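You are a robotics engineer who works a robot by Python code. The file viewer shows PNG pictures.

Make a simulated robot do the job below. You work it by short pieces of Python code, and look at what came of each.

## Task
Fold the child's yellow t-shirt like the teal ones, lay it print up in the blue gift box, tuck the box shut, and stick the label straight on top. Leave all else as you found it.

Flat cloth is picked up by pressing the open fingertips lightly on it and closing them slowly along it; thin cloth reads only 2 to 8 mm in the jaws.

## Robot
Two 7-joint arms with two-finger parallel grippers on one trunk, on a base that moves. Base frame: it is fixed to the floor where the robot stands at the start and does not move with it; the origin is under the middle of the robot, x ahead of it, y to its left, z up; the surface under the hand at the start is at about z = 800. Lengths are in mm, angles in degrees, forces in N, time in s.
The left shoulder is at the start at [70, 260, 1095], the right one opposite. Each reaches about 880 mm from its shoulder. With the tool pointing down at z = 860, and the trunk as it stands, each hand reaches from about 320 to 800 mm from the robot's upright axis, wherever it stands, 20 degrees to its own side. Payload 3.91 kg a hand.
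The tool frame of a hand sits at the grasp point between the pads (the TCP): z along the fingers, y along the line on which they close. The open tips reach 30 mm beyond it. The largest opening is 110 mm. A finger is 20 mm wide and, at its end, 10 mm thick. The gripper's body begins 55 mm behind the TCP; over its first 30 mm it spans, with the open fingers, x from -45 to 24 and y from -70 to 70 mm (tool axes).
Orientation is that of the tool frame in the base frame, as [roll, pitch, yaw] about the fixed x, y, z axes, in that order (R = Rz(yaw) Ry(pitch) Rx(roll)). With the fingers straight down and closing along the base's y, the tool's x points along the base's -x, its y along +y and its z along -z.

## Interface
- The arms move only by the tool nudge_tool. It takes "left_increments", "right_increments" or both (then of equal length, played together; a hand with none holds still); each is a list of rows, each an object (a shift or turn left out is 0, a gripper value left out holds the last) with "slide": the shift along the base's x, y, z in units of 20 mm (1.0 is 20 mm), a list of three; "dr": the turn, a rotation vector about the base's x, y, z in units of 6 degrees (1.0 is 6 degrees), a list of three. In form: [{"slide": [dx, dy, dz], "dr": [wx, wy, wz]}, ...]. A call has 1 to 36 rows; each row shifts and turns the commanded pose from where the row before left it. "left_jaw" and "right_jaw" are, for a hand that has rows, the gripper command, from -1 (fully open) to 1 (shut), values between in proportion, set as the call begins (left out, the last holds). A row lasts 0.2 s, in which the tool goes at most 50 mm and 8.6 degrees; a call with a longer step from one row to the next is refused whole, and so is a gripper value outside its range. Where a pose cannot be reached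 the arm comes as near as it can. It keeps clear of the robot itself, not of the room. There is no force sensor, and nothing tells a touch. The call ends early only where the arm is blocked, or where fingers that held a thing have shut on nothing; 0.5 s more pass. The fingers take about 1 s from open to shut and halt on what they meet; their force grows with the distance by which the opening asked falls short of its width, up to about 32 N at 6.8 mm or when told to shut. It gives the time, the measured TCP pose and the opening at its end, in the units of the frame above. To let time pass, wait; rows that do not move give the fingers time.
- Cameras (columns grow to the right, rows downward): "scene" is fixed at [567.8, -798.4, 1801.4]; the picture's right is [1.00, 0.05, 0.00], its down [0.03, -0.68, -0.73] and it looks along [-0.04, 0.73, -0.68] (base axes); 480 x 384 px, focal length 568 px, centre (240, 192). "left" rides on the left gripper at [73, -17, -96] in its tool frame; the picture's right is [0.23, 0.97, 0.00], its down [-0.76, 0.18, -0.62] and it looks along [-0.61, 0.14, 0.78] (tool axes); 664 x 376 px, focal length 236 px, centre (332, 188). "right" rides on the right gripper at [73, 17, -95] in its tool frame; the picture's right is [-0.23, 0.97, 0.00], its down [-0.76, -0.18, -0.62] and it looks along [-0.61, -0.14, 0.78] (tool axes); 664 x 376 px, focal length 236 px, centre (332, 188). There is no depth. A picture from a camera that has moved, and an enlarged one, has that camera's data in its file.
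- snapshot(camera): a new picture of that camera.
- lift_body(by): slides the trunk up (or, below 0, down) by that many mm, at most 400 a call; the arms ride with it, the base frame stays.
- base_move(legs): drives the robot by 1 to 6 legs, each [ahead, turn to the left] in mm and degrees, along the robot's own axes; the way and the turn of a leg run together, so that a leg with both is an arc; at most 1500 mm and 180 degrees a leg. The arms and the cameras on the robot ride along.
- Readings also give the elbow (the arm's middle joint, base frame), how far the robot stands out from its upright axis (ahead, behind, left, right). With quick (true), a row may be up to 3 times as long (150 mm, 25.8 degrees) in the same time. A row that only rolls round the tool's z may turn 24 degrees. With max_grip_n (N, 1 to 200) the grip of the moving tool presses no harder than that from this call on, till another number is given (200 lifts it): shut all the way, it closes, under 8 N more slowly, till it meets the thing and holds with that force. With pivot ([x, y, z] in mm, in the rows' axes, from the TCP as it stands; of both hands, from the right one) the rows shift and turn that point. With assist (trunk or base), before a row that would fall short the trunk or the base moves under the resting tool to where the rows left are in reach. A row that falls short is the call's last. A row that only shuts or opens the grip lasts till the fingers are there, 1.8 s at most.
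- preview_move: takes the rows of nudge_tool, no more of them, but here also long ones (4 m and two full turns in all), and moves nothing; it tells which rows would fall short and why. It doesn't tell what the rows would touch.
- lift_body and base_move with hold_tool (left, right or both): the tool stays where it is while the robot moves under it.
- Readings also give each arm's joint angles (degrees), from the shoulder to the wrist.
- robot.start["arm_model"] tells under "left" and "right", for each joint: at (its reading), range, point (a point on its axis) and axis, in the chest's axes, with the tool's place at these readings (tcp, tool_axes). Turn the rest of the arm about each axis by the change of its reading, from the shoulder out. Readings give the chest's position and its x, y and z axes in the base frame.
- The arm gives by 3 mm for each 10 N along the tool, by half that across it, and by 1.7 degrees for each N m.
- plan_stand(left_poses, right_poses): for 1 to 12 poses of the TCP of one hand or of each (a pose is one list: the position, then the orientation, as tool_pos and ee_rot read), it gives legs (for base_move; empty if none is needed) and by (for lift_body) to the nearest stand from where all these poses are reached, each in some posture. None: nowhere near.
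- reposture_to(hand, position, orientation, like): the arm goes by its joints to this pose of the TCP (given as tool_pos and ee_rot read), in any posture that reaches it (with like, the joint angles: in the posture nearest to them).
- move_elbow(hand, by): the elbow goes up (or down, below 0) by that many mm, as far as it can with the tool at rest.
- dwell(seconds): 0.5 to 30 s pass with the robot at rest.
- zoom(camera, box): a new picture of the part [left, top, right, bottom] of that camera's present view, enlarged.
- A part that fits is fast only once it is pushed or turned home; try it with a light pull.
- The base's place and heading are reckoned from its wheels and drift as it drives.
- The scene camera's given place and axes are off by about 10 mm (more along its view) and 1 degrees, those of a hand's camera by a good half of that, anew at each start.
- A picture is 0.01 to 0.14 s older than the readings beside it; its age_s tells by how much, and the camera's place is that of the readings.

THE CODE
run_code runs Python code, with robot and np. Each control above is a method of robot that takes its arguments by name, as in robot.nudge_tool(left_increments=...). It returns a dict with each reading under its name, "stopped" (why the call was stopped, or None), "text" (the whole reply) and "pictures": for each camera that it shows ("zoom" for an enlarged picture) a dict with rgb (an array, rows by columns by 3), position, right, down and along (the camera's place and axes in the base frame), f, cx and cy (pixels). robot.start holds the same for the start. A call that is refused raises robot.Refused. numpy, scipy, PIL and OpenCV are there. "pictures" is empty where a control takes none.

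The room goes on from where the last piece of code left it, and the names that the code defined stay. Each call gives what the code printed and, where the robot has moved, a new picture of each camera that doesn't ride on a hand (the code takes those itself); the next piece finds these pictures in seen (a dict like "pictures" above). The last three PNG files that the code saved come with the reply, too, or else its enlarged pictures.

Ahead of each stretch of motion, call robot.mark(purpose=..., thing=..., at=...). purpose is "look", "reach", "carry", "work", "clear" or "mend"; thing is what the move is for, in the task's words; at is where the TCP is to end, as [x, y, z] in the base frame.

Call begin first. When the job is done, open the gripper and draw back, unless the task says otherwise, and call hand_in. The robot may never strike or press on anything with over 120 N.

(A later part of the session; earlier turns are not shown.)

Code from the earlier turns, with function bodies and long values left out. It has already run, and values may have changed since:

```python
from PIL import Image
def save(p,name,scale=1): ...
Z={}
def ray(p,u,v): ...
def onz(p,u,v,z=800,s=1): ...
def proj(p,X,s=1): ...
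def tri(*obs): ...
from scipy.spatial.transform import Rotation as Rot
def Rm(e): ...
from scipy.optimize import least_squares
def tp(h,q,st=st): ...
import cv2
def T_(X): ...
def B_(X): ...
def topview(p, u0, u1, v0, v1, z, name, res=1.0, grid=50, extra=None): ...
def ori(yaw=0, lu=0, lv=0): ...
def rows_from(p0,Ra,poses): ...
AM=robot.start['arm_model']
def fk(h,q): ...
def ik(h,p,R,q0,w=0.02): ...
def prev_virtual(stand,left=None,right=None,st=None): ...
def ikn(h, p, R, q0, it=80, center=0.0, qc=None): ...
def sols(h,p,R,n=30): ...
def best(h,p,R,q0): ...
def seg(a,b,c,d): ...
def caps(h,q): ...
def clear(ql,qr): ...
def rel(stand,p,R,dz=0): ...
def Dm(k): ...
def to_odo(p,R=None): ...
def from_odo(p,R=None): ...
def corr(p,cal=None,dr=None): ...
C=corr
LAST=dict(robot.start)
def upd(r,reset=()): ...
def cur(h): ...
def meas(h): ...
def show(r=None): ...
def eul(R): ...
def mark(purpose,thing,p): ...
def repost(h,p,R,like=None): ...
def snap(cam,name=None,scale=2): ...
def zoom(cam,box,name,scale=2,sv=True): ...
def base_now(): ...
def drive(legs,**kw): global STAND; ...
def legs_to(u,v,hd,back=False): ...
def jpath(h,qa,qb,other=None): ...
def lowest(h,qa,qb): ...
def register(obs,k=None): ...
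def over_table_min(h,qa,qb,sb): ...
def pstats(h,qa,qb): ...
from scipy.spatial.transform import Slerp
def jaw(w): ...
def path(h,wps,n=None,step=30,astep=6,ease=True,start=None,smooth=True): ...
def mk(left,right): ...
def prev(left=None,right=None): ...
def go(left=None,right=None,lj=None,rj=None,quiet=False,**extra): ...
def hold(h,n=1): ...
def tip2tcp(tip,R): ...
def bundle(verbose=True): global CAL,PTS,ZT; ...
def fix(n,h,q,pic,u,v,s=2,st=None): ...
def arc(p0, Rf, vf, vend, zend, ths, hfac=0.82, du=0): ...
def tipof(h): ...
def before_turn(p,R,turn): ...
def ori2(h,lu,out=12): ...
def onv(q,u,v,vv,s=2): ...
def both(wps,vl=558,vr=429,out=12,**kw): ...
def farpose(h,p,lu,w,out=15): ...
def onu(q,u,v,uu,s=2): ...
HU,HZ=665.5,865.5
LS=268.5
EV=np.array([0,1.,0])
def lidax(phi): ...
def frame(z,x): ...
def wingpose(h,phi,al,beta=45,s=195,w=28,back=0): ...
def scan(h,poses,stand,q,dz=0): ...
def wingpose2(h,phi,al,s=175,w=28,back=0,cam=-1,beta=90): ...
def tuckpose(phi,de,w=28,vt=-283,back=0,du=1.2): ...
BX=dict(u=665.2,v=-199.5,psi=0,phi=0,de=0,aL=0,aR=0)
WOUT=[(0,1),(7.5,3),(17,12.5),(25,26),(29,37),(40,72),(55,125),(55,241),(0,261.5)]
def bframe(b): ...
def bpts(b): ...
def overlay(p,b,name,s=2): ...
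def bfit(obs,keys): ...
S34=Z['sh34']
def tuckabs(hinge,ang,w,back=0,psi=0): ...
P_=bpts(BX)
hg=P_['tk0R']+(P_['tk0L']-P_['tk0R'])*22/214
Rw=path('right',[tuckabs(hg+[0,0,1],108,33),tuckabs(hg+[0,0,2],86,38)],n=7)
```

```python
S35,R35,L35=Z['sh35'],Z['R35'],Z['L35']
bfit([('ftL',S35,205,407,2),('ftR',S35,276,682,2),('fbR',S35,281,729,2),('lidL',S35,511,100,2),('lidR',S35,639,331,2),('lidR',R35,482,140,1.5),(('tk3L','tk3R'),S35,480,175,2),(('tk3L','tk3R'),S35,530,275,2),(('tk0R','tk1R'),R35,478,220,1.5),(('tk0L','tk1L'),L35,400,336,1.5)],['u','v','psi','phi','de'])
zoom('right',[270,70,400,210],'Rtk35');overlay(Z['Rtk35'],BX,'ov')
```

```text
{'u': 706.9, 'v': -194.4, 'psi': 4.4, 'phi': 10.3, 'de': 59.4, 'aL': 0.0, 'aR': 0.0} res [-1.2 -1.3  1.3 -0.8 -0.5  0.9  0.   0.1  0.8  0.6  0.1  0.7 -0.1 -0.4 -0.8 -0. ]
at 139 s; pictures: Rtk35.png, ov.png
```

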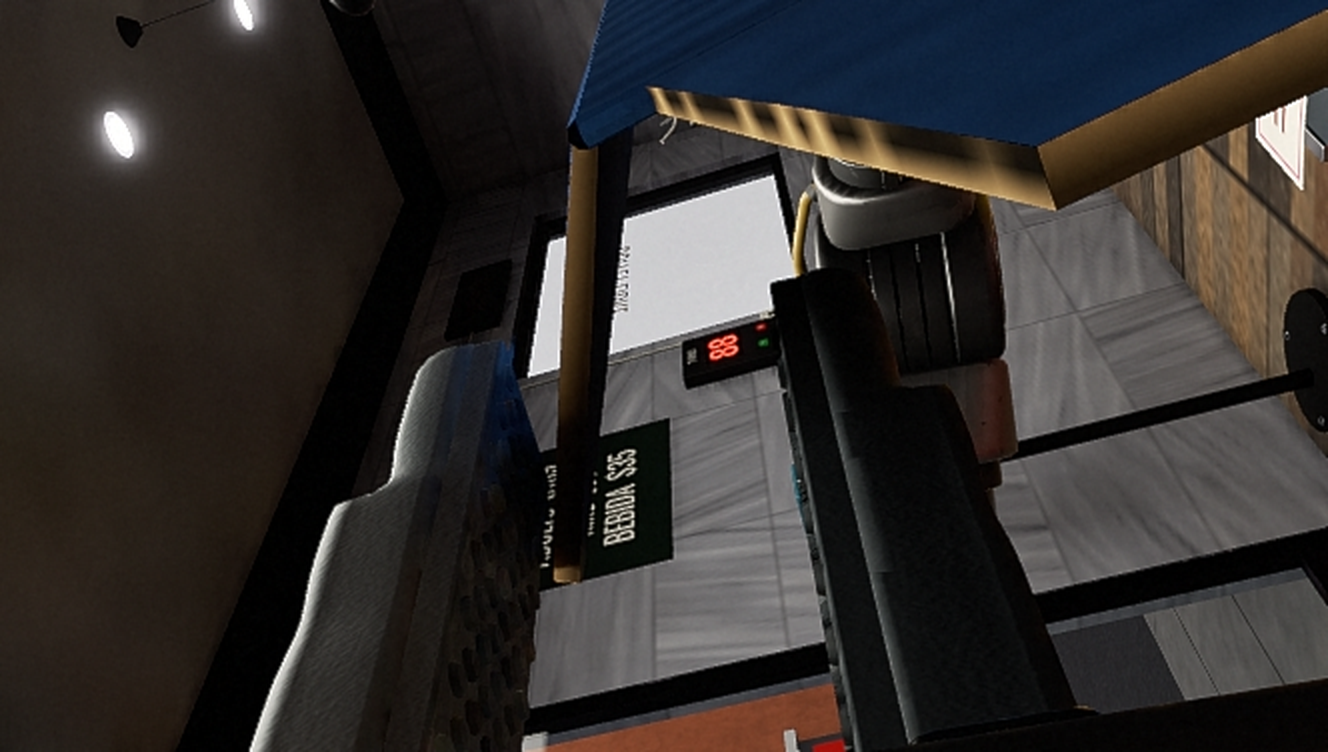

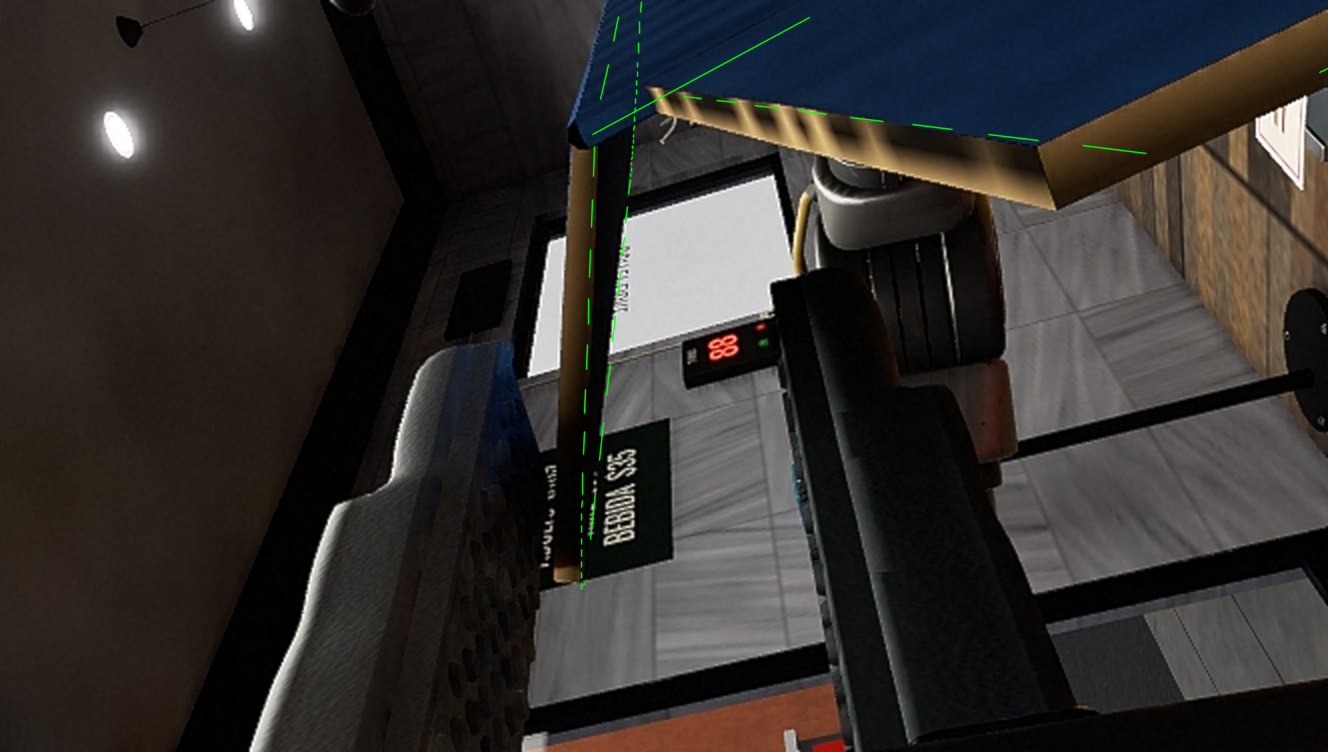

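```python
def wpose(h,b,al,s=178,w=28,back=0,cam=-1,phi=None):
    b=dict(b)
    if phi is not None: b['phi']=phi
    o,R,es,en,ev=bframe(b);sg=1 if h=='left' else -1;a=np.radians(al)
    ew=np.cos(a)*sg*ev+np.sin(a)*en;tip=o+sg*112*ev+s*es+w*ew
    return tip+ew*(30+back),frame(-ew,cam*es)
def tpose(b,de,w=38,ov=19,back=0):
    o,R,es,en,ev=bframe(b);d=np.radians(de);ef=np.cos(d)*es+np.sin(d)*en
    tip=o+LS*es-(107-ov)*ev+w*ef+en*1.0
    return tip-ev*(30+back),frame(ev,-ef)
o,R,es,en,ev=bframe(BX);t=tipof('left')-o;print('left tip in lid axes',t@es,t@ev-112,t@en)
pl=wpose('left',BX,0,s=t@es,w=t@ev-112);print(pl[0],cur('left')[0])
# keep the left grip's centre where it is, only turn it into the wing's plane
pc=tipof('left')-meas('left')[1][:,2]*14
pl=(pc-pl[1][:,2]*16+[0,0,-0.7],pl[1]);print(pl[0])
Lw=path('left',[pl],n=4);Rw=path('right',[tpose(BX,62)],n=4)
if prev(Lw,Rw):
    r=go(Lw,Rw,0,0,max_grip_n=20)
    Rw=[tpose(BX,d) for d in np.r_[65,np.arange(72,133,7.5),136]]
    mark('work','blue gift box',Rw[-1][0])
    if prev(None,Rw) and 0.5<LAST['right_finger_gap']<6: r=go(None,Rw)
snap('right','R36',1.5);snap('left','L36',1.5);zoom('scene',[180,110,440,384],'sh36');
```

```text
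left tip in lid axes 179.18412409396365 25.61119546631795 -0.6345081953795575
[ 662.3  -29.7 1041.8] [ 665.2  -28.5 1040.5]
[ 664.   -29.6 1041.2]
preview: every row is in reach
left at [ 663.4  -29.9 1041.6] err [-0.6 -0.3  0.4] ang 0.7 gap 2.5 q [82, 39, -81, 66, -13, 58, 66]
right at [ 630.6 -318.7 1142.6] err [-0.5 -0.2  1.5] ang 0.3 gap 2.3 q [96, 36, -93, 71, 5, 59, 26]
base [ -19.6 -199.6] -0.1 chest z 1094.0 t 140.5
preview: every row is in reach
left at [ 664.1  -29.9 1041.8] err [ 0.1 -0.3  0.6] ang 0.5 gap 2.5 q [82, 39, -81, 66, -13, 58, 66]
right at [ 646.1 -317.4 1098.2] err [-0.  -0.   0.3] ang 0.4 gap 2.1 q [96, 31, -110, 63, 34, 60, -32]
base [ -19.6 -199.6] -0.1 chest z 1094.4 t 143.6
at 144 s; pictures: scene, R36.png, L36.png, sh36.png
```

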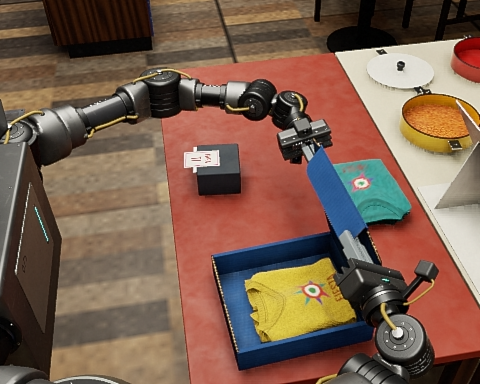

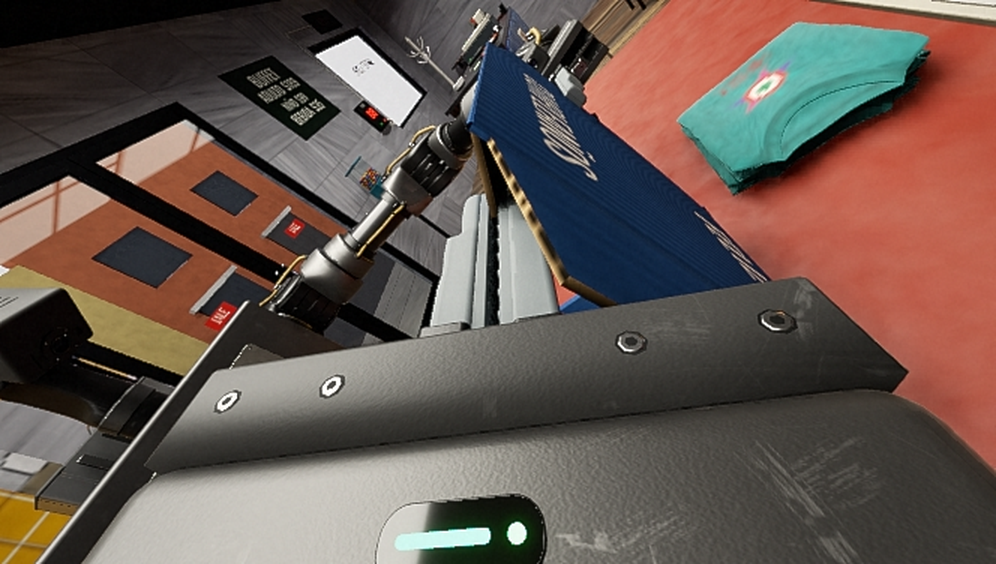

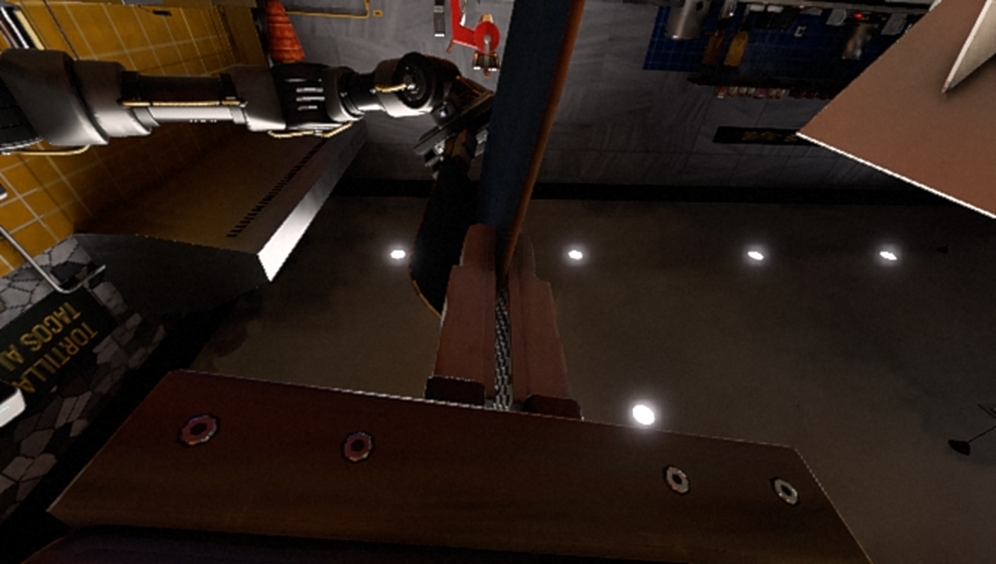

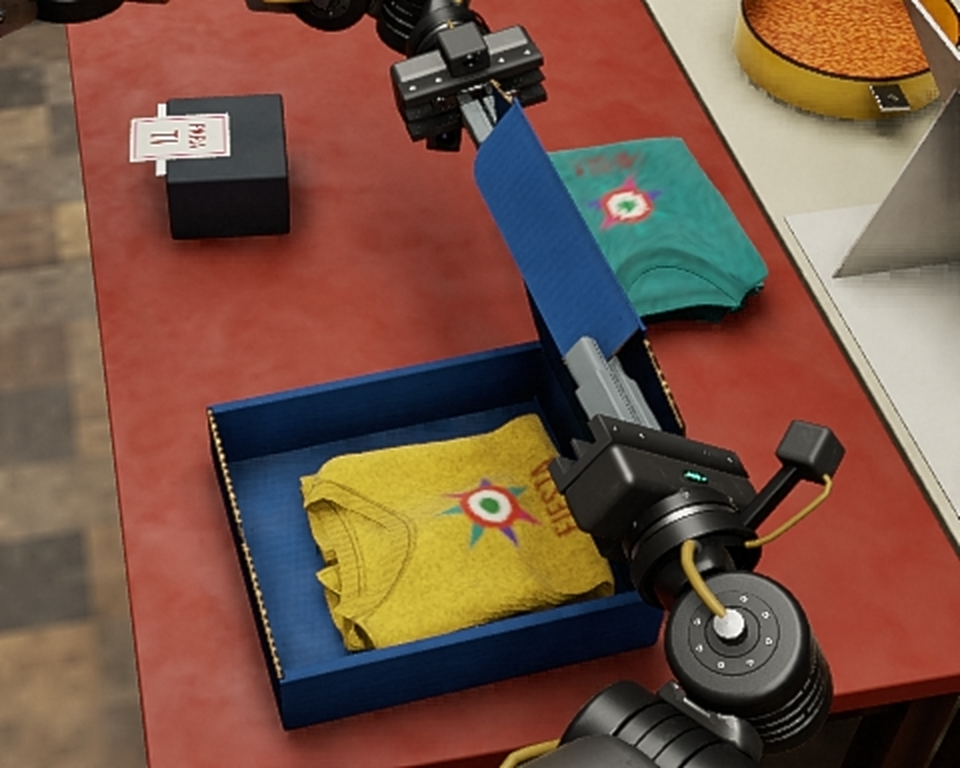

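```python
mark('clear','blue gift box',tpose(BX,92,back=95)[0])
Rw=[tpose(BX,d) for d in (131,124,116,108,101)]
r=go(None,Rw,quiet=True)
Rw=path('right',[tpose(BX,90)],n=2)
r=go(None,Rw,None,34)
pw=wpose('right',BX,0,s=179,w=26,back=48,cam=1)
mid=tpose(BX,100,back=92)
Rw=path('right',[tpose(BX,90,back=45),mid,(pw[0]+[-8,-4,45],Slerp([0,1],Rot.from_matrix([mid[1],pw[1]]))(.6).as_matrix()),pw],step=28,astep=7.5)
mark('reach','blue gift box',wpose('right',BX,0,s=179,w=26,cam=1)[0])
if prev(None,Rw): r=go(None,Rw)
snap('right','R37',1.5);snap('left','L37',1.5);zoom('scene',[180,110,440,384],'sh37');
```

```text
left at [ 663.9  -29.6 1041.4] err [-0.   0.   0.2] ang 0.5 gap 2.5 q [82, 39, -81, 67, -13, 58, 66]
right at [ 629.5 -318.9 1123.5] err [-0.4 -0.2  0.7] ang 0.2 gap 34.0 q [96, 36, -100, 71, 15, 59, 2]
base [ -19.6 -199.6] -0.1 chest z 1094.4 t 145.8
preview: every row is in reach
left at [ 664.1  -29.9 1041.5] err [ 0.1 -0.3  0.3] ang 0.3 gap 2.5 q [82, 39, -81, 67, -13, 58, 66]
right at [ 691.2 -412.6 1041.8] err [-0.3 -0.4  0.2] ang 0.4 gap 34.0 q [80, 20, -86, 20, 43, 96, -65]
base [ -19.6 -199.6] -0.1 chest z 1094.1 t 149.2
at 149 s; pictures: scene, R37.png, L37.png, sh37.png
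```

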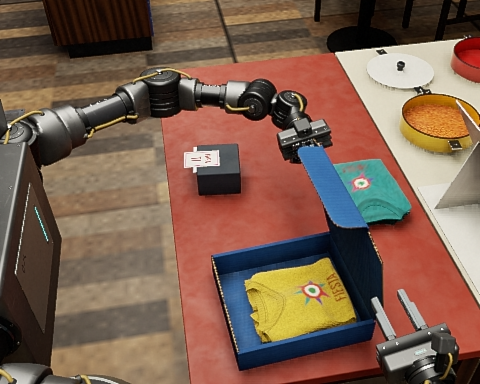

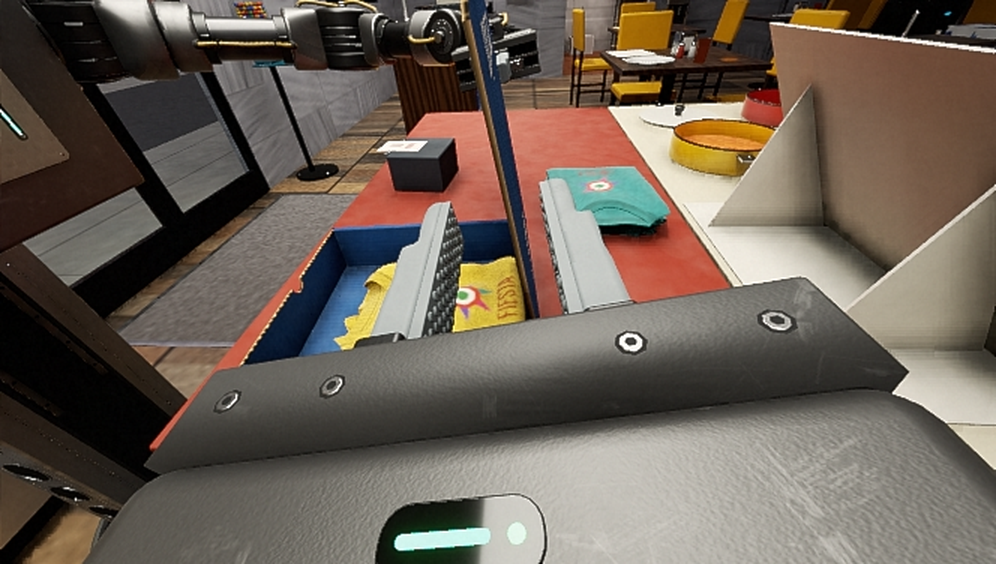

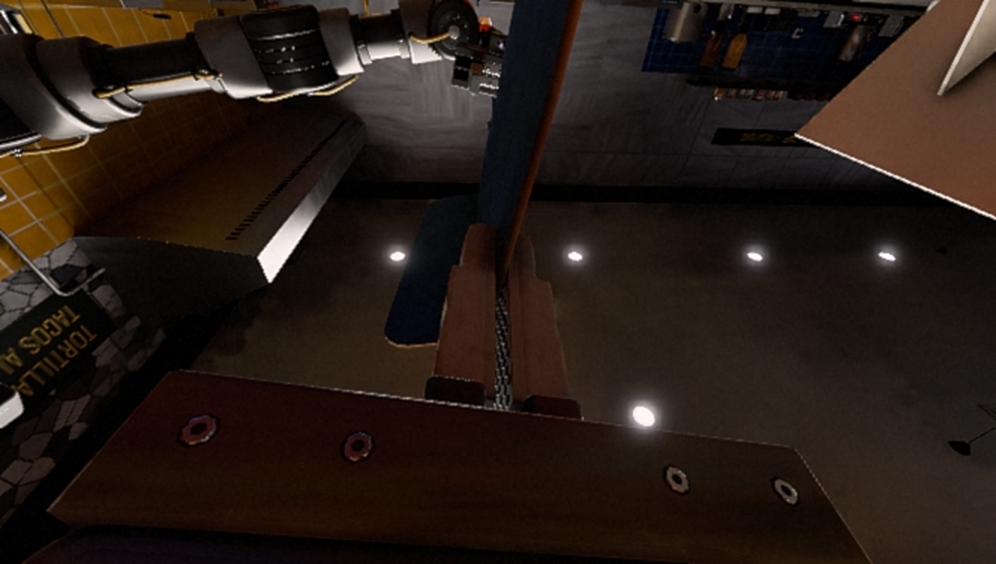

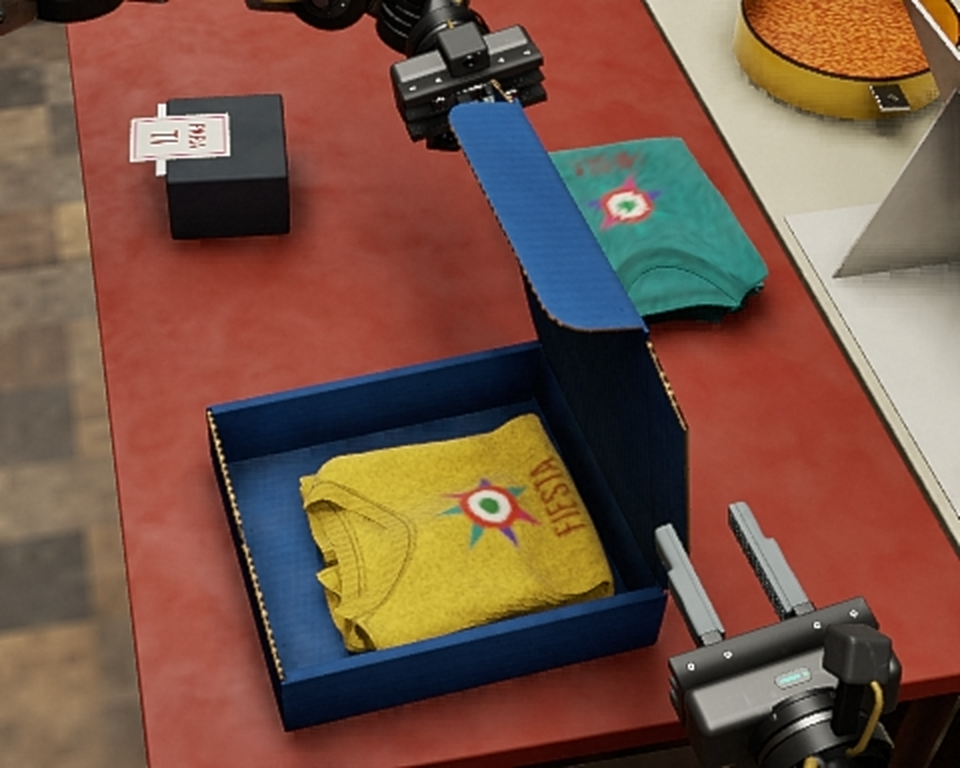

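```python
S37,R37,L37=Z['sh37'],Z['R37'],Z['L37']
bfit([('ftL',S37,206,410,2),('ftR',S37,281,684,2),('fbR',S37,285,732,2),('btR',S37,667,596,2),('lidL',S37,515,102,2),('lidR',S37,647,331,2),(('tk3L','tk3R'),S37,480,188,2),(('tk3L','tk3R'),S37,525,275,2),(('tk0L','tk1L'),L37,415,346,1.5),(('tk0R','tk1R'),S37,600,330,2),(('w6R','w7R'),R37,492,130,1.5),(('w6R','w7R'),S37,688,440,2),('ftL',R37,333,229,1.5)],['u','v','psi','phi','de','aR'])
overlay(S37,BX,'ov');overlay(R37,BX,'ov2',1.5)
o,R,es,en,ev=bframe(BX);t=tipof('left')-o;print('left tip in lid axes',t@es,t@ev-112,t@en)
als=[0,3,10,17,24,31,38,45,52,59,66,73,80,86,90]
Lw=[wpose('left',BX,a,s=179,w=26) for a in als];Rw=[wpose('right',BX,a,s=179,w=26,cam=1) for a in als]
kw,_=mk(Lw,Rw);print(robot.preview_move(**kw)['text'])
for h,ps in (('left',Lw),('right',Rw)):
    for o_ in scan(h,ps[7::2]+ps[-1:],base_now(),LAST[h+'_joint angles']): print(h,o_)
```

```text
{'u': 709.2, 'v': -196.0, 'psi': 4.5, 'phi': 10.2, 'de': 68.4, 'aL': 0.0, 'aR': -1.1} res [ 0.3 -2.4  0.8 -0.7 -0.4  0.3 -0.6 -1.3  0.2 -0.6 -0.4  1.3 -0.5 -0.   0.5 -0.4 -0.7  0.7 -1.   2.7]
left tip in lid axes 178.86872973202887 27.035022498666052 0.6787306034678823
every row is in reach
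left ([57, 46, -60, 111, 1, -17, 61], 33, np.float64(0.0))
left ([52, 39, -60, 118, 15, -37, 46], 26, np.float64(0.0))
left ([45, 25, -59, 119, 43, -48, 14], 25, np.float64(0.0))
left ([36, 3, -46, 115, 58, -41, -22], 26, np.float64(0.0))
left ([35, -2, -45, 113, 63, -38, -28], 21, np.float64(0.0))
right ([86, 48, -103, 100, 23, -2, -103], 44, np.float64(0.0))
right ([82, 45, -102, 109, 30, -24, -112], 35, np.float64(0.0))
right ([77, 39, -99, 114, 45, -44, -128], 30, np.float64(0.0))
right ([68, 27, -93, 112, 71, -54, -159], 13, np.float64(0.0))
right ([67, 22, -92, 110, 82, -55, -170], 2, np.float64(0.0))
at 149 s; pictures: scene, ov.png, ov2.png
```

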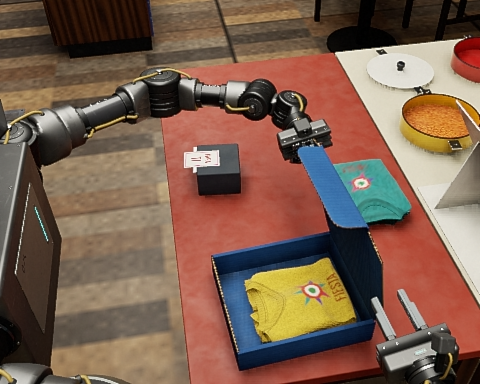

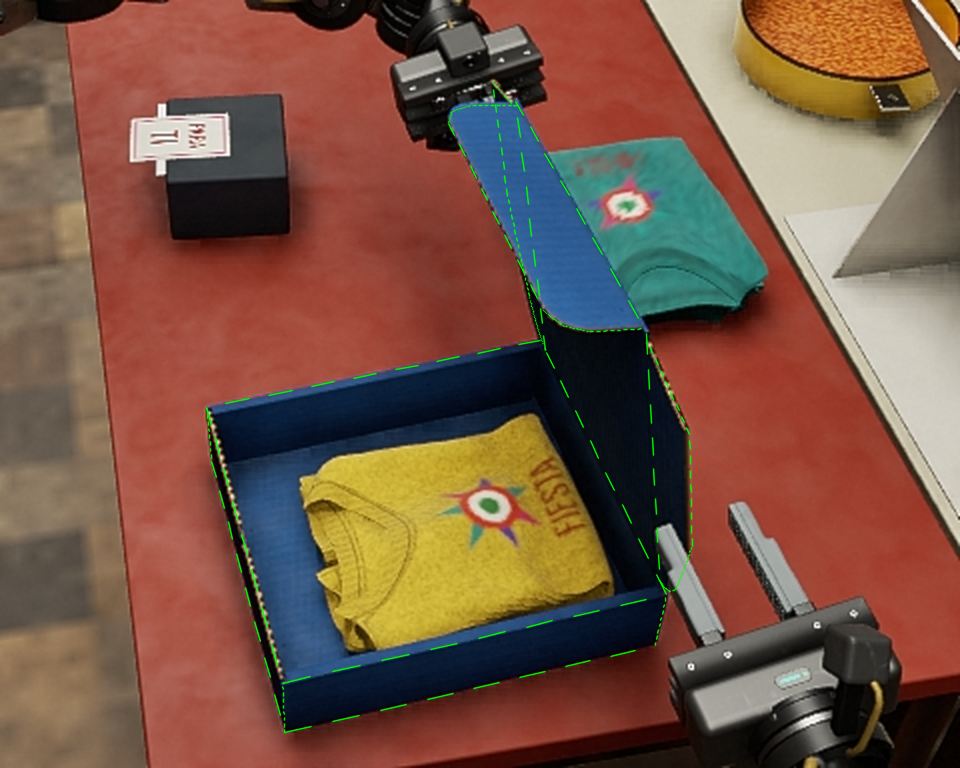

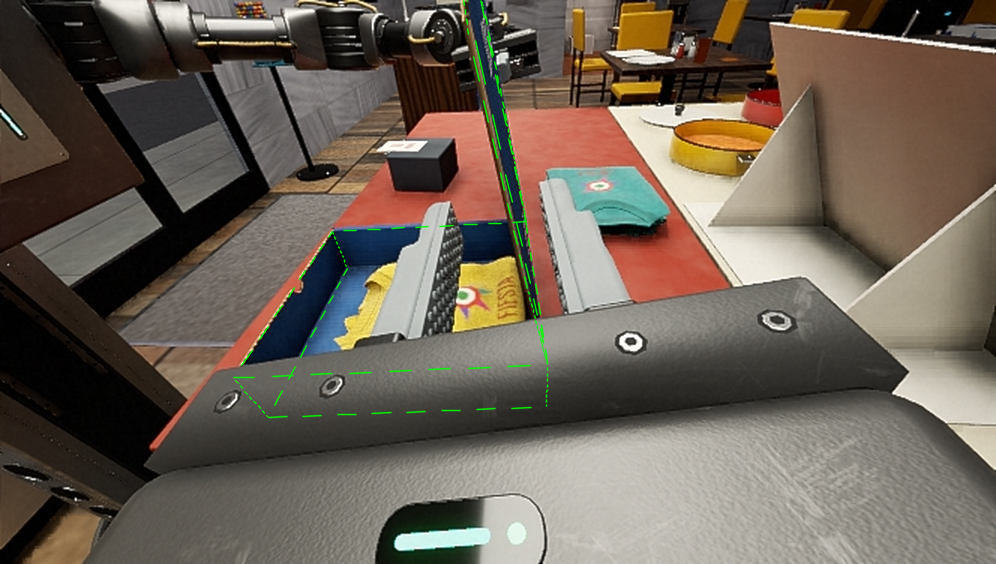

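```python
BX['aR']=0
r=go(None,path('right',[wpose('right',BX,0,s=179,w=27,cam=1)],n=4),quiet=True)
r=go(None,hold('right',2),None,0,max_grip_n=20)
als=[3,10,17,24,31,38,45,52,59,66,72,77,80]
Lw=[wpose('left',BX,a,s=179,w=27) for a in als];Rw=[wpose('right',BX,a,s=179,w=27,cam=1) for a in als]
if prev(Lw,Rw) and 0.5<LAST['right_finger_gap']<6:
    mark('work','blue gift box',Rw[-1][0])
    r=go(Lw,Rw)
snap('right','R38',1.5);snap('left','L38',1.5);zoom('scene',[180,110,440,384],'sh38');
```

```text
left at [ 663.7  -29.8 1041.5] err [-0.3 -0.1  0.3] ang 0.2 gap 2.5 q [82, 39, -81, 67, -13, 58, 66]
right at [ 690.7 -366.7 1042.9] err [-0.2  0.2  1.2] ang 0.4 gap 2.3 q [80, 18, -91, 22, 49, 90, -60]
base [ -19.6 -199.6] -0.1 chest z 1094.1 t 153.4
preview: every row is in reach
left at [ 613.   -81.2 1031.9] err [-0.1  0.   0.1] ang 0.2 gap 2.5 q [50, 20, -68, 117, 68, -50, -3]
right at [ 631.6 -324.8 1032.1] err [-0.5 -0.5  0.3] ang 0.3 gap 2.3 q [85, 30, -116, 114, 70, -56, -138]
base [ -19.6 -199.6] -0.1 chest z 1094.5 t 157.1
at 157 s; pictures: scene, R38.png, L38.png, sh38.png
```

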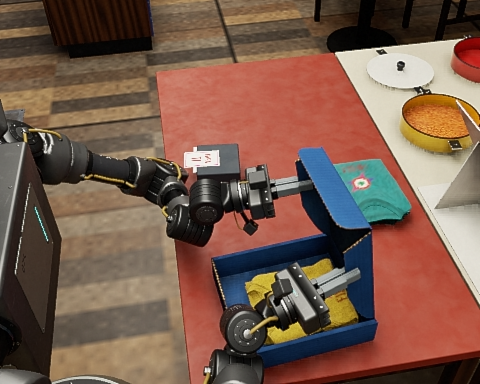

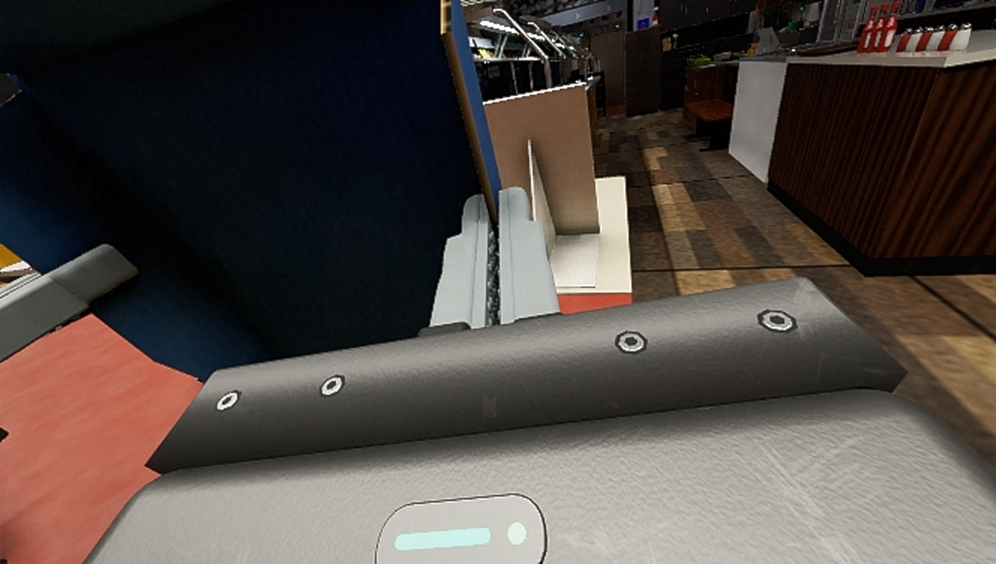

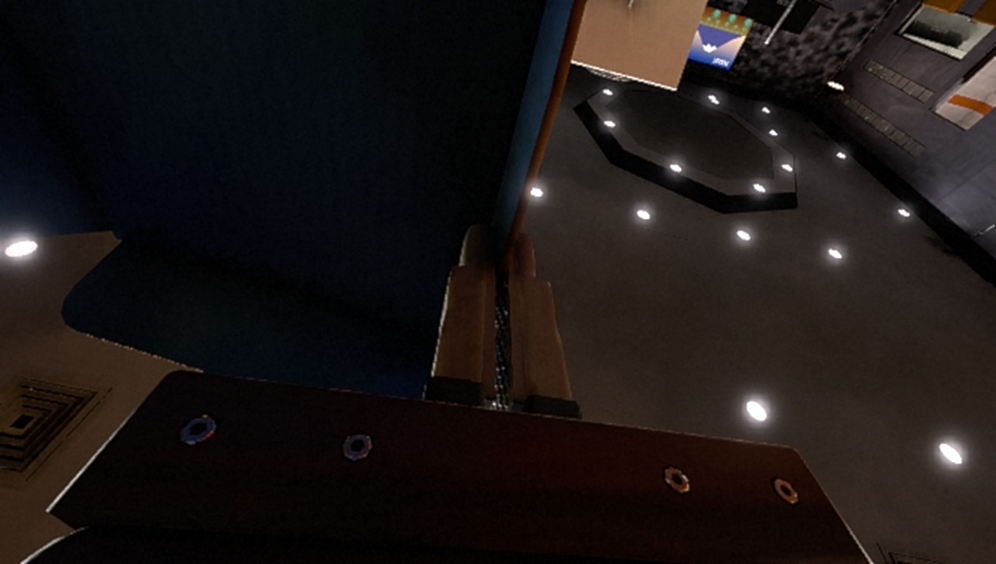

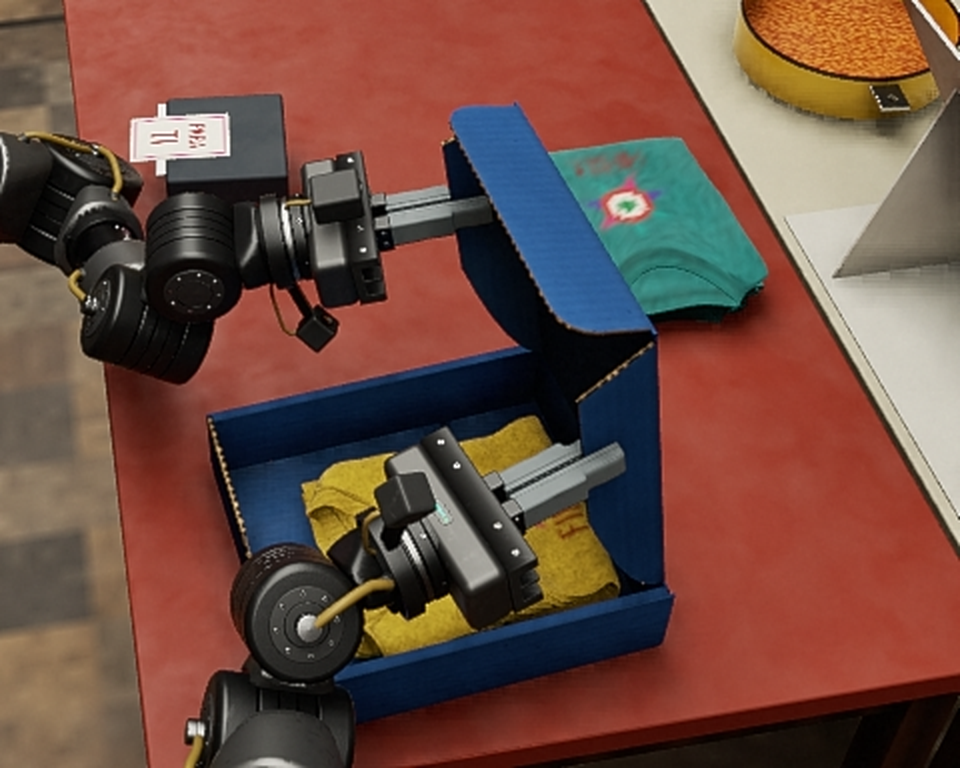

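```python
def boxdist(X,lo,hi): return np.linalg.norm(np.maximum(np.maximum(np.array(lo)-X,X-np.array(hi)),0),axis=-1)
ROOM={'table':([351,-378,700],[970,792,800]),'disp':([394,148,800],[547,285,876])}
def armpts(h,q=None):
    q=np.array(LAST[h+'_joint angles']) if q is None else q;b=base_now();Rs=Rot.from_euler('z',b[2],degrees=True).as_matrix()
    return [(Rs@a+[b[0],b[1],LAST['chest position'][2]],Rs@c+[b[0],b[1],LAST['chest position'][2]],r) for a,c,r in caps(h,q)]
def roomclear(h,q=None):
    out={}
    for n,(lo,hi) in ROOM.items(): out[n]=[int(boxdist(a+(c-a)*np.linspace(0,1,12)[:,None],lo,hi).min()-r) for a,c,r in armpts(h,q)[:6]]
    return out
for h in ('left','right'): print(h,'elbow',from_odo(LAST[h+'_elbow']),roomclear(h))
S38=Z['sh38'];BX.update(aL=80,aR=80)
bfit([('ftL',S38,206,417,2),('btR',S38,674,594,2),('bbR',S38,665,646,2),('lidL',S38,516,104,2),('lidR',S38,654,333,2),('w7R',S38,578,401,2),('w7L',S38,444,143,2),(('ftL','ftR'),S38,245,555,2),(('tk3L','tk3R'),S38,500,222,2)],['u','v','psi','phi','de','aL','aR'])
o,R,es,en,ev=bframe(BX)
for h in ('left','right'): t=tipof(h)-o;print(h,'tip in lid axes',t@es,t@ev,t@en)
```

```text
left elbow [339.3 161.1 868. ] {'table': [5, 20, 87, 149, 191, 116], 'disp': [-8, 2, 167, 191, 199, 198]}
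right elbow [ 388.4 -630.9 1052. ] {'table': [273, 104, 109, 150, 190, 260], 'disp': [664, 525, 488, 459, 439, 511]}
{'u': 710.4, 'v': -197.7, 'psi': 6.1, 'phi': 9.7, 'de': 73.0, 'aL': 74.9, 'aR': 84.6} res [ 0.1 -0.3 -0.5  0.6 -2.5 -0.3  0.8 -0.3  2.7  0.8 -0.7  0.5 -2.5  0.3 -2.9 -0. ]
left tip in lid axes 178.46559941869535 120.06837350642442 25.978909240792067
right tip in lid axes 179.751862899606 -113.54358339391078 32.68898748493171
at 157 s; pictures: none, as the robot has not moved
```

```python
def selfmotion(h,q,sgn,n=40,step=3):
    p,R,_,_=fk(h,q);rg=np.array(AM[h]['range']);out=[];prevn=None;q=np.array(q,float)
    for i in range(n):
        pp,RR,pts,axs=fk(h,q);J=np.vstack([np.cross(axs,pp-pts).T,axs.T*200]);nv=np.linalg.svd(J)[2][-1]
        if prevn is None:
            dz=fk(h,q+nv)[2][3][2]-pts[3][2];nv=nv*np.sign(dz)*sgn
        elif nv@prevn<0: nv=-nv
        prevn=nv;q=q+nv*step
        for _ in range(3):
            pp,RR,pts,axs=fk(h,q);J=np.vstack([np.cross(axs,pp-pts).T,axs.T*200]);q=q+np.degrees(np.linalg.pinv(J)@np.r_[p-pp,Rot.from_matrix(R@RR.T).as_rotvec()*200])
        out.append(q.copy())
    return out
q=np.array(LAST['left_joint angles'])
for qq in selfmotion('left',q,1,60,4)[::3]: print(qq.round(0),armpts('left',qq)[0][1].round(0),roomclear('left',qq)['disp'][:2])
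zoom('scene',[150,130,260,250],'elb');
```

```text
[ 52.  21. -71. 117.  70. -51.  -2.] [343. 167. 877.] [-13, -2]
[ 57.  22. -79. 117.  76. -52.   0.] [357. 176. 904.] [-19, -4]
[ 63.  23. -87. 116.  82. -54.   2.] [371. 181. 931.] [-5, 8]
[ 68.  23. -96. 116.  89. -56.   3.] [383. 181. 958.] [17, 27]
[  73.   23. -104.  115.   95.  -58.    5.] [395. 178. 985.] [43, 49]
[  79.   21. -112.  115.  102.  -60.    5.] [ 404.  170. 1012.] [70, 68]
[  83.   19. -119.  114.  109.  -62.    6.] [ 413.  158. 1037.] [95, 87]
[  88.   16. -127.  113.  117.  -64.    5.] [ 420.  142. 1060.] [119, 104]
[  91.   13. -133.  112.  126.  -66.    3.] [ 425.  123. 1080.] [140, 119]
[  94.   10. -139.  111.  135.  -68.    1.] [ 428.  102. 1097.] [160, 132]
[  96.    6. -143.  110.  144.  -70.   -4.] [ 429.   81. 1109.] [176, 144]
[  98.    3. -146.  110.  153.  -71.   -9.] [ 429.   61. 1119.] [190, 156]
[  99.   -0. -149.  109.  162.  -72.  -15.] [ 429.   43. 1126.] [202, 167]
[ 100.   -3. -151.  109.  172.  -73.  -22.] [ 427.   26. 1133.] [213, 179]
[ 101.   -5. -152.  109.  181.  -73.  -29.] [ 424.   11. 1141.] [224, 190]
[ 103.   -8. -153.  109.  190.  -73.  -37.] [ 421.   -4. 1149.] [235, 201]
[ 104.  -10. -155.  109.  199.  -72.  -43.] [ 416.  -19. 1158.] [247, 211]
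[ 106.  -13. -157.  110.  209.  -71.  -50.] [ 410.  -36. 1169.] [260, 219]
[ 108.  -16. -160.  111.  218.  -69.  -55.] [ 402.  -55. 1179.] [273, 224]
[ 110.  -20. -164.  112.  227.  -68.  -59.] [ 392.  -77. 1187.] [286, 227]
at 157 s; pictures: elb.png
```

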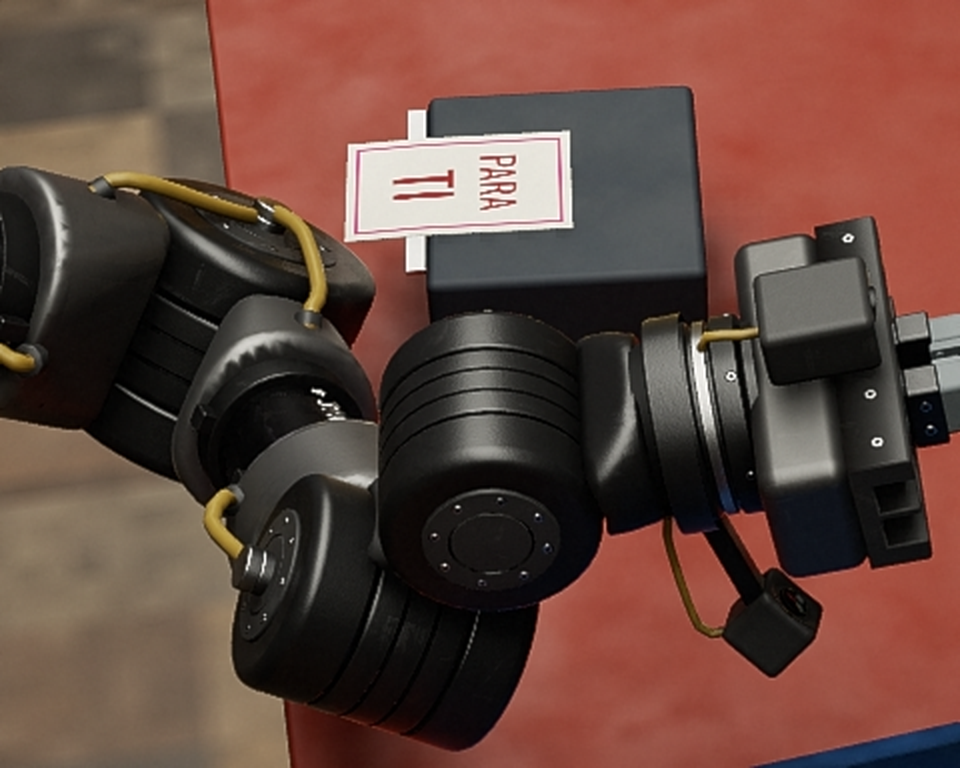

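```python
def track(h,q,poses,dz=0,sub=3,W=None,base=None):
    b=base_now() if base is None else base;q=np.array(q,float);out=[];W=np.ones(7) if W is None else np.array(W)
    cz=LAST['chest position'][2]-1094.6
    for i,(p,R) in enumerate(poses):
        d=dz[i] if np.ndim(dz) else dz
        pt,Rt=rel(b,p,R,d+cz)
        for k in range(12):
            pp,RR,pts,axs=fk(h,q);J=np.vstack([np.cross(axs,pp-pts).T,axs.T*200])*W
            e=np.r_[pt-pp,Rot.from_matrix(Rt@RR.T).as_rotvec()*200];f=min(1,1/(sub-k)) if k<sub else 1
            q=q+W*np.degrees(J.T@np.linalg.solve(J@J.T+4*np.eye(6),e*f))
        out.append(q.copy())
    return out
B0=dict(BX);B0.update(u=709.2,v=-196,psi=4.5,phi=10.2)
als=[3,10,17,24,31,38,45,52,59,66,72,77,80]
for h,q0,c in (('left',[82,39,-81,67,-13,58,66],-1),('right',[80,18,-91,22,49,90,-60],1)):
    for qq in track(h,q0,[wpose(h,B0,a,s=179,w=27,cam=c) for a in als])[3::3]: print(h,qq.round(0),armpts(h,qq)[0][1].round(0))
print(LAST['left_joint angles'],LAST['right_joint angles'])
q=np.array(LAST['left_joint angles'])
for qq,d in zip(track('left',q,[cur('left')]*8,dz=np.arange(1,9)*25.),np.arange(1,9)*25): print('trunk',d,qq.round(0),armpts('left',qq)[0][1].round(0)+[0,0,d])
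```

```text
left [ 71.  49. -73.  95.  -3.  17.  69.] [ 310.  325. 1015.]
left [ 64.  48. -71. 112.   8. -17.  63.] [301. 323. 983.]
left [ 55.  36. -70. 119.  34. -45.  35.] [321. 260. 918.]
left [ 49.  19. -66. 117.  66. -49.  -3.] [334. 156. 861.]
right [  72.    3. -117.  -27.  104.   53.   -2.] [ 405. -455.  961.]
right [  65.  -13. -109.  -63.  101.   55.    2.] [ 373. -345.  931.]
right [  60.  -33. -104.  -86.   74.   55.  -24.] [ 308. -228.  940.]
right [  59.  -47. -107.  -93.   46.   45.  -48.] [ 248. -164.  964.]
[50.0, 20.2, -68.5, 117.4, 67.6, -50.0, -2.6] [85.1, 30.5, -116.5, 113.5, 69.9, -55.5, -137.7]
trunk 25 [ 48.  21. -70. 115.  67. -46.   0.] [328. 165. 883.]
trunk 50 [ 46.  21. -72. 113.  66. -43.   3.] [319. 169. 899.]
trunk 75 [ 44.  22. -73. 111.  66. -40.   6.] [309. 171. 915.]
trunk 100 [ 42.  22. -74. 108.  66. -36.   8.] [301. 173. 932.]
trunk 125 [ 41.  22. -75. 105.  65. -33.  11.] [292. 173. 949.]
trunk 150 [ 39.  22. -76. 102.  65. -30.  14.] [285. 171. 967.]
trunk 175 [ 37.  21. -77.  99.  65. -27.  17.] [277. 169. 985.]
trunk 200 [ 36.  21. -78.  95.  65. -24.  20.] [ 271.  165. 1004.]
at 157 s; pictures: none, as the robot has not moved
```

```python
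def pushpose(h,b,th,tilt,n,d,g=34,s=189,phi=None,cam=None,roll=0):
    # the outer finger's upper pad-tip corner sits at (s,n) of the lid, d inside the wing's hinge line
    b=dict(b)
    if phi is not None: b['phi']=phi
    o,R,es,en,ev=bframe(b);sg=1 if h=='left' else -1;cam=cam or (-1 if h=='left' else 1)
    eu=R@[1.,0,0];up=np.array([0,0,1.]);t=np.radians(th);k=np.radians(tilt)
    zh=-sg*ev*np.cos(t)+eu*np.sin(t);z=zh*np.cos(k)-up*np.sin(k);xu=zh*np.sin(k)+up*np.cos(k)
    yi=-eu*np.cos(t)-sg*ev*np.sin(t)   # from outer finger toward inner finger
    if roll:
        Rr=Rot.from_rotvec(np.cross(xu,yi)*np.radians(roll)).as_matrix();xu=Rr@xu;yi=Rr@yi
    c=o+s*es+n*en+sg*(112-d)*ev
    return c-xu*10+yi*g/2-z*30,frame(z,cam*xu)
B1=dict(B0)
for h in ('left','right'):
    p,R=pushpose(h,B1,80,-10,26.3,-5.8,g=2.4,roll=1.8);pc,Rc=cur(h);print(h,p-pc,np.degrees(Rot.from_matrix(R@Rc.T).as_rotvec()))
ths_=[80,78,73,67,61,54,47,40,32,24,16,8,2,0];tl_=[-10,-8,-4,1,6,10,14,17,20,22,24,25,25,25];ds=[-5.8,-4,-2,0,1.5,2.5,3,3.4,3.6,3.8,4,4.2,4.2,4.2]
SW={h:[pushpose(h,B1,t,k,26.6,d,roll=1.8*(t/80)) for t,k,d in zip(ths_,tl_,ds)] for h in('left','right')}
DN={h:[pushpose(h,B1,0,25,26.6,4.2,phi=ph) for ph in np.arange(14,71,4)] for h in('left','right')}
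for h in ('left','right'):
    qs=track(h,LAST[h+'_joint angles'],SW[h]+DN[h])
    for i,qq in enumerate(qs):
        if (h=='left' and (i<8 or i%2==0)) or (h=='right' and i%4==0): print(h,i,qq.round(0),armpts(h,qq)[0][1].round(0),roomclear(h,qq) if h=='left' else '')
prev(SW['left']+DN['left'],SW['right']+DN['right'])
```

```text
left [-0.1 -0.2 -0. ] [0.  0.  0.2]
right [ 0.   0.1 -0. ] [-0.  -0.  -0.1]
left 0 [ 50.  17. -69. 116.  70. -49.  -6.] [341. 140. 864.] {'table': [0, 14, 86, 148, 189, 114], 'disp': [-11, 3, 189, 208, 213, 216]}
left 1 [ 51.  18. -69. 117.  67. -53.  -3.] [343. 150. 870.] {'table': [5, 20, 93, 155, 193, 118], 'disp': [-14, 0, 181, 206, 214, 215]}
left 2 [ 54.  24. -69. 120.  53. -59.  13.] [345. 188. 892.] {'table': [27, 42, 108, 170, 200, 126], 'disp': [-13, -1, 151, 200, 213, 208]}
left 3 [ 59.  33. -66. 122.  18. -62.  48.] [343. 242. 934.] {'table': [69, 84, 151, 188, 208, 137], 'disp': [12, 27, 126, 195, 214, 200]}
left 4 [ 65.  38. -61. 122. -18. -57.  80.] [345. 269. 977.] {'table': [111, 126, 209, 196, 217, 149], 'disp': [46, 61, 153, 195, 215, 193]}
left 5 [ 70.  40. -60. 120. -31. -45.  92.] [ 343.  285. 1005.] {'table': [140, 155, 229, 203, 225, 158], 'disp': [73, 88, 175, 192, 215, 183]}
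left 6 [ 74.  42. -60. 117. -37. -33.  95.] [ 341.  295. 1025.] {'table': [160, 175, 244, 210, 232, 168], 'disp': [93, 108, 193, 194, 217, 175]}
left 7 [ 76.  44. -60. 113. -40. -21.  94.] [ 338.  301. 1037.] {'table': [172, 187, 256, 216, 237, 176], 'disp': [106, 121, 200, 196, 219, 167]}
left 8 [ 78.  44. -60. 108. -43.  -9.  90.] [ 339.  303. 1049.] {'table': [184, 199, 267, 221, 242, 183], 'disp': [117, 132, 205, 199, 223, 161]}
left 10 [ 83.  42. -62.  94. -49.  15.  78.] [ 350.  292. 1072.] {'table': [206, 221, 282, 228, 249, 194], 'disp': [135, 150, 212, 201, 232, 155]}
left 12 [ 88.  38. -68.  78. -56.  34.  64.] [ 368.  268. 1098.] {'table': [232, 247, 285, 229, 251, 196], 'disp': [158, 173, 218, 205, 228, 158]}
left 14 [ 88.  38. -68.  80. -56.  35.  63.] [ 366.  271. 1095.] {'table': [229, 244, 281, 225, 247, 192], 'disp': [155, 170, 213, 199, 223, 152]}
left 16 [ 85.  41. -66.  88. -54.  32.  66.] [ 354.  287. 1079.] {'table': [213, 228, 269, 213, 235, 180], 'disp': [141, 156, 198, 186, 214, 138]}
left 18 [ 81.  44. -64.  94. -52.  29.  69.] [ 343.  300. 1064.] {'table': [198, 213, 254, 199, 221, 165], 'disp': [129, 144, 183, 171, 203, 125]}
left 20 [ 78.  46. -63. 100. -50.  26.  70.] [ 332.  310. 1049.] {'table': [184, 199, 236, 181, 203, 148], 'disp': [120, 135, 165, 155, 189, 113]}
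left 22 [ 75.  47. -63. 104. -48.  24.  70.] [ 322.  319. 1035.] {'table': [172, 187, 216, 160, 182, 127], 'disp': [112, 126, 146, 137, 175, 100]}
left 24 [ 72.  48. -64. 107. -46.  22.  69.] [ 313.  325. 1022.] {'table': [160, 175, 193, 138, 160, 105], 'disp': [106, 115, 124, 118, 161, 89]}
left 26 [ 68.  49. -64. 109. -45.  20.  68.] [ 305.  328. 1009.] {'table': [148, 163, 169, 113, 135, 80], 'disp': [100, 102, 101, 96, 149, 80]}
left 28 [ 65.  50. -65. 109. -43.  19.  65.] [298. 330. 996.] {'table': [137, 152, 144, 88, 110, 55], 'disp': [94, 87, 78, 73, 138, 75]}
right 0 [  84.   28. -116.  113.   73.  -56. -141.] [ 394. -613. 1044.] 
right 4 [ 105.   41. -119.  116.   13.  -39.  -84.] [ 348. -687. 1159.] 
right 8 [ 113.   42. -122.   99.    1.   13.  -80.] [ 330. -694. 1198.] 
right 12 [ 109.   32. -122.   69.    4.   60.  -88.] [ 372. -639. 1187.] 
right 16 [ 111.   36. -125.   78.    4.   56.  -90.] [ 357. -661. 1191.] 
right 20 [ 111.   40. -128.   90.    4.   49.  -94.] [ 340. -686. 1188.] 
right 24 [ 110.   43. -131.   97.    5.   43.  -98.] [ 333. -700. 1174.] 
right 28 [ 105.   43. -134.   99.    7.   40. -103.] [ 336. -703. 1151.] 
preview: every row is in reach
at 157 s; pictures: scene
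```

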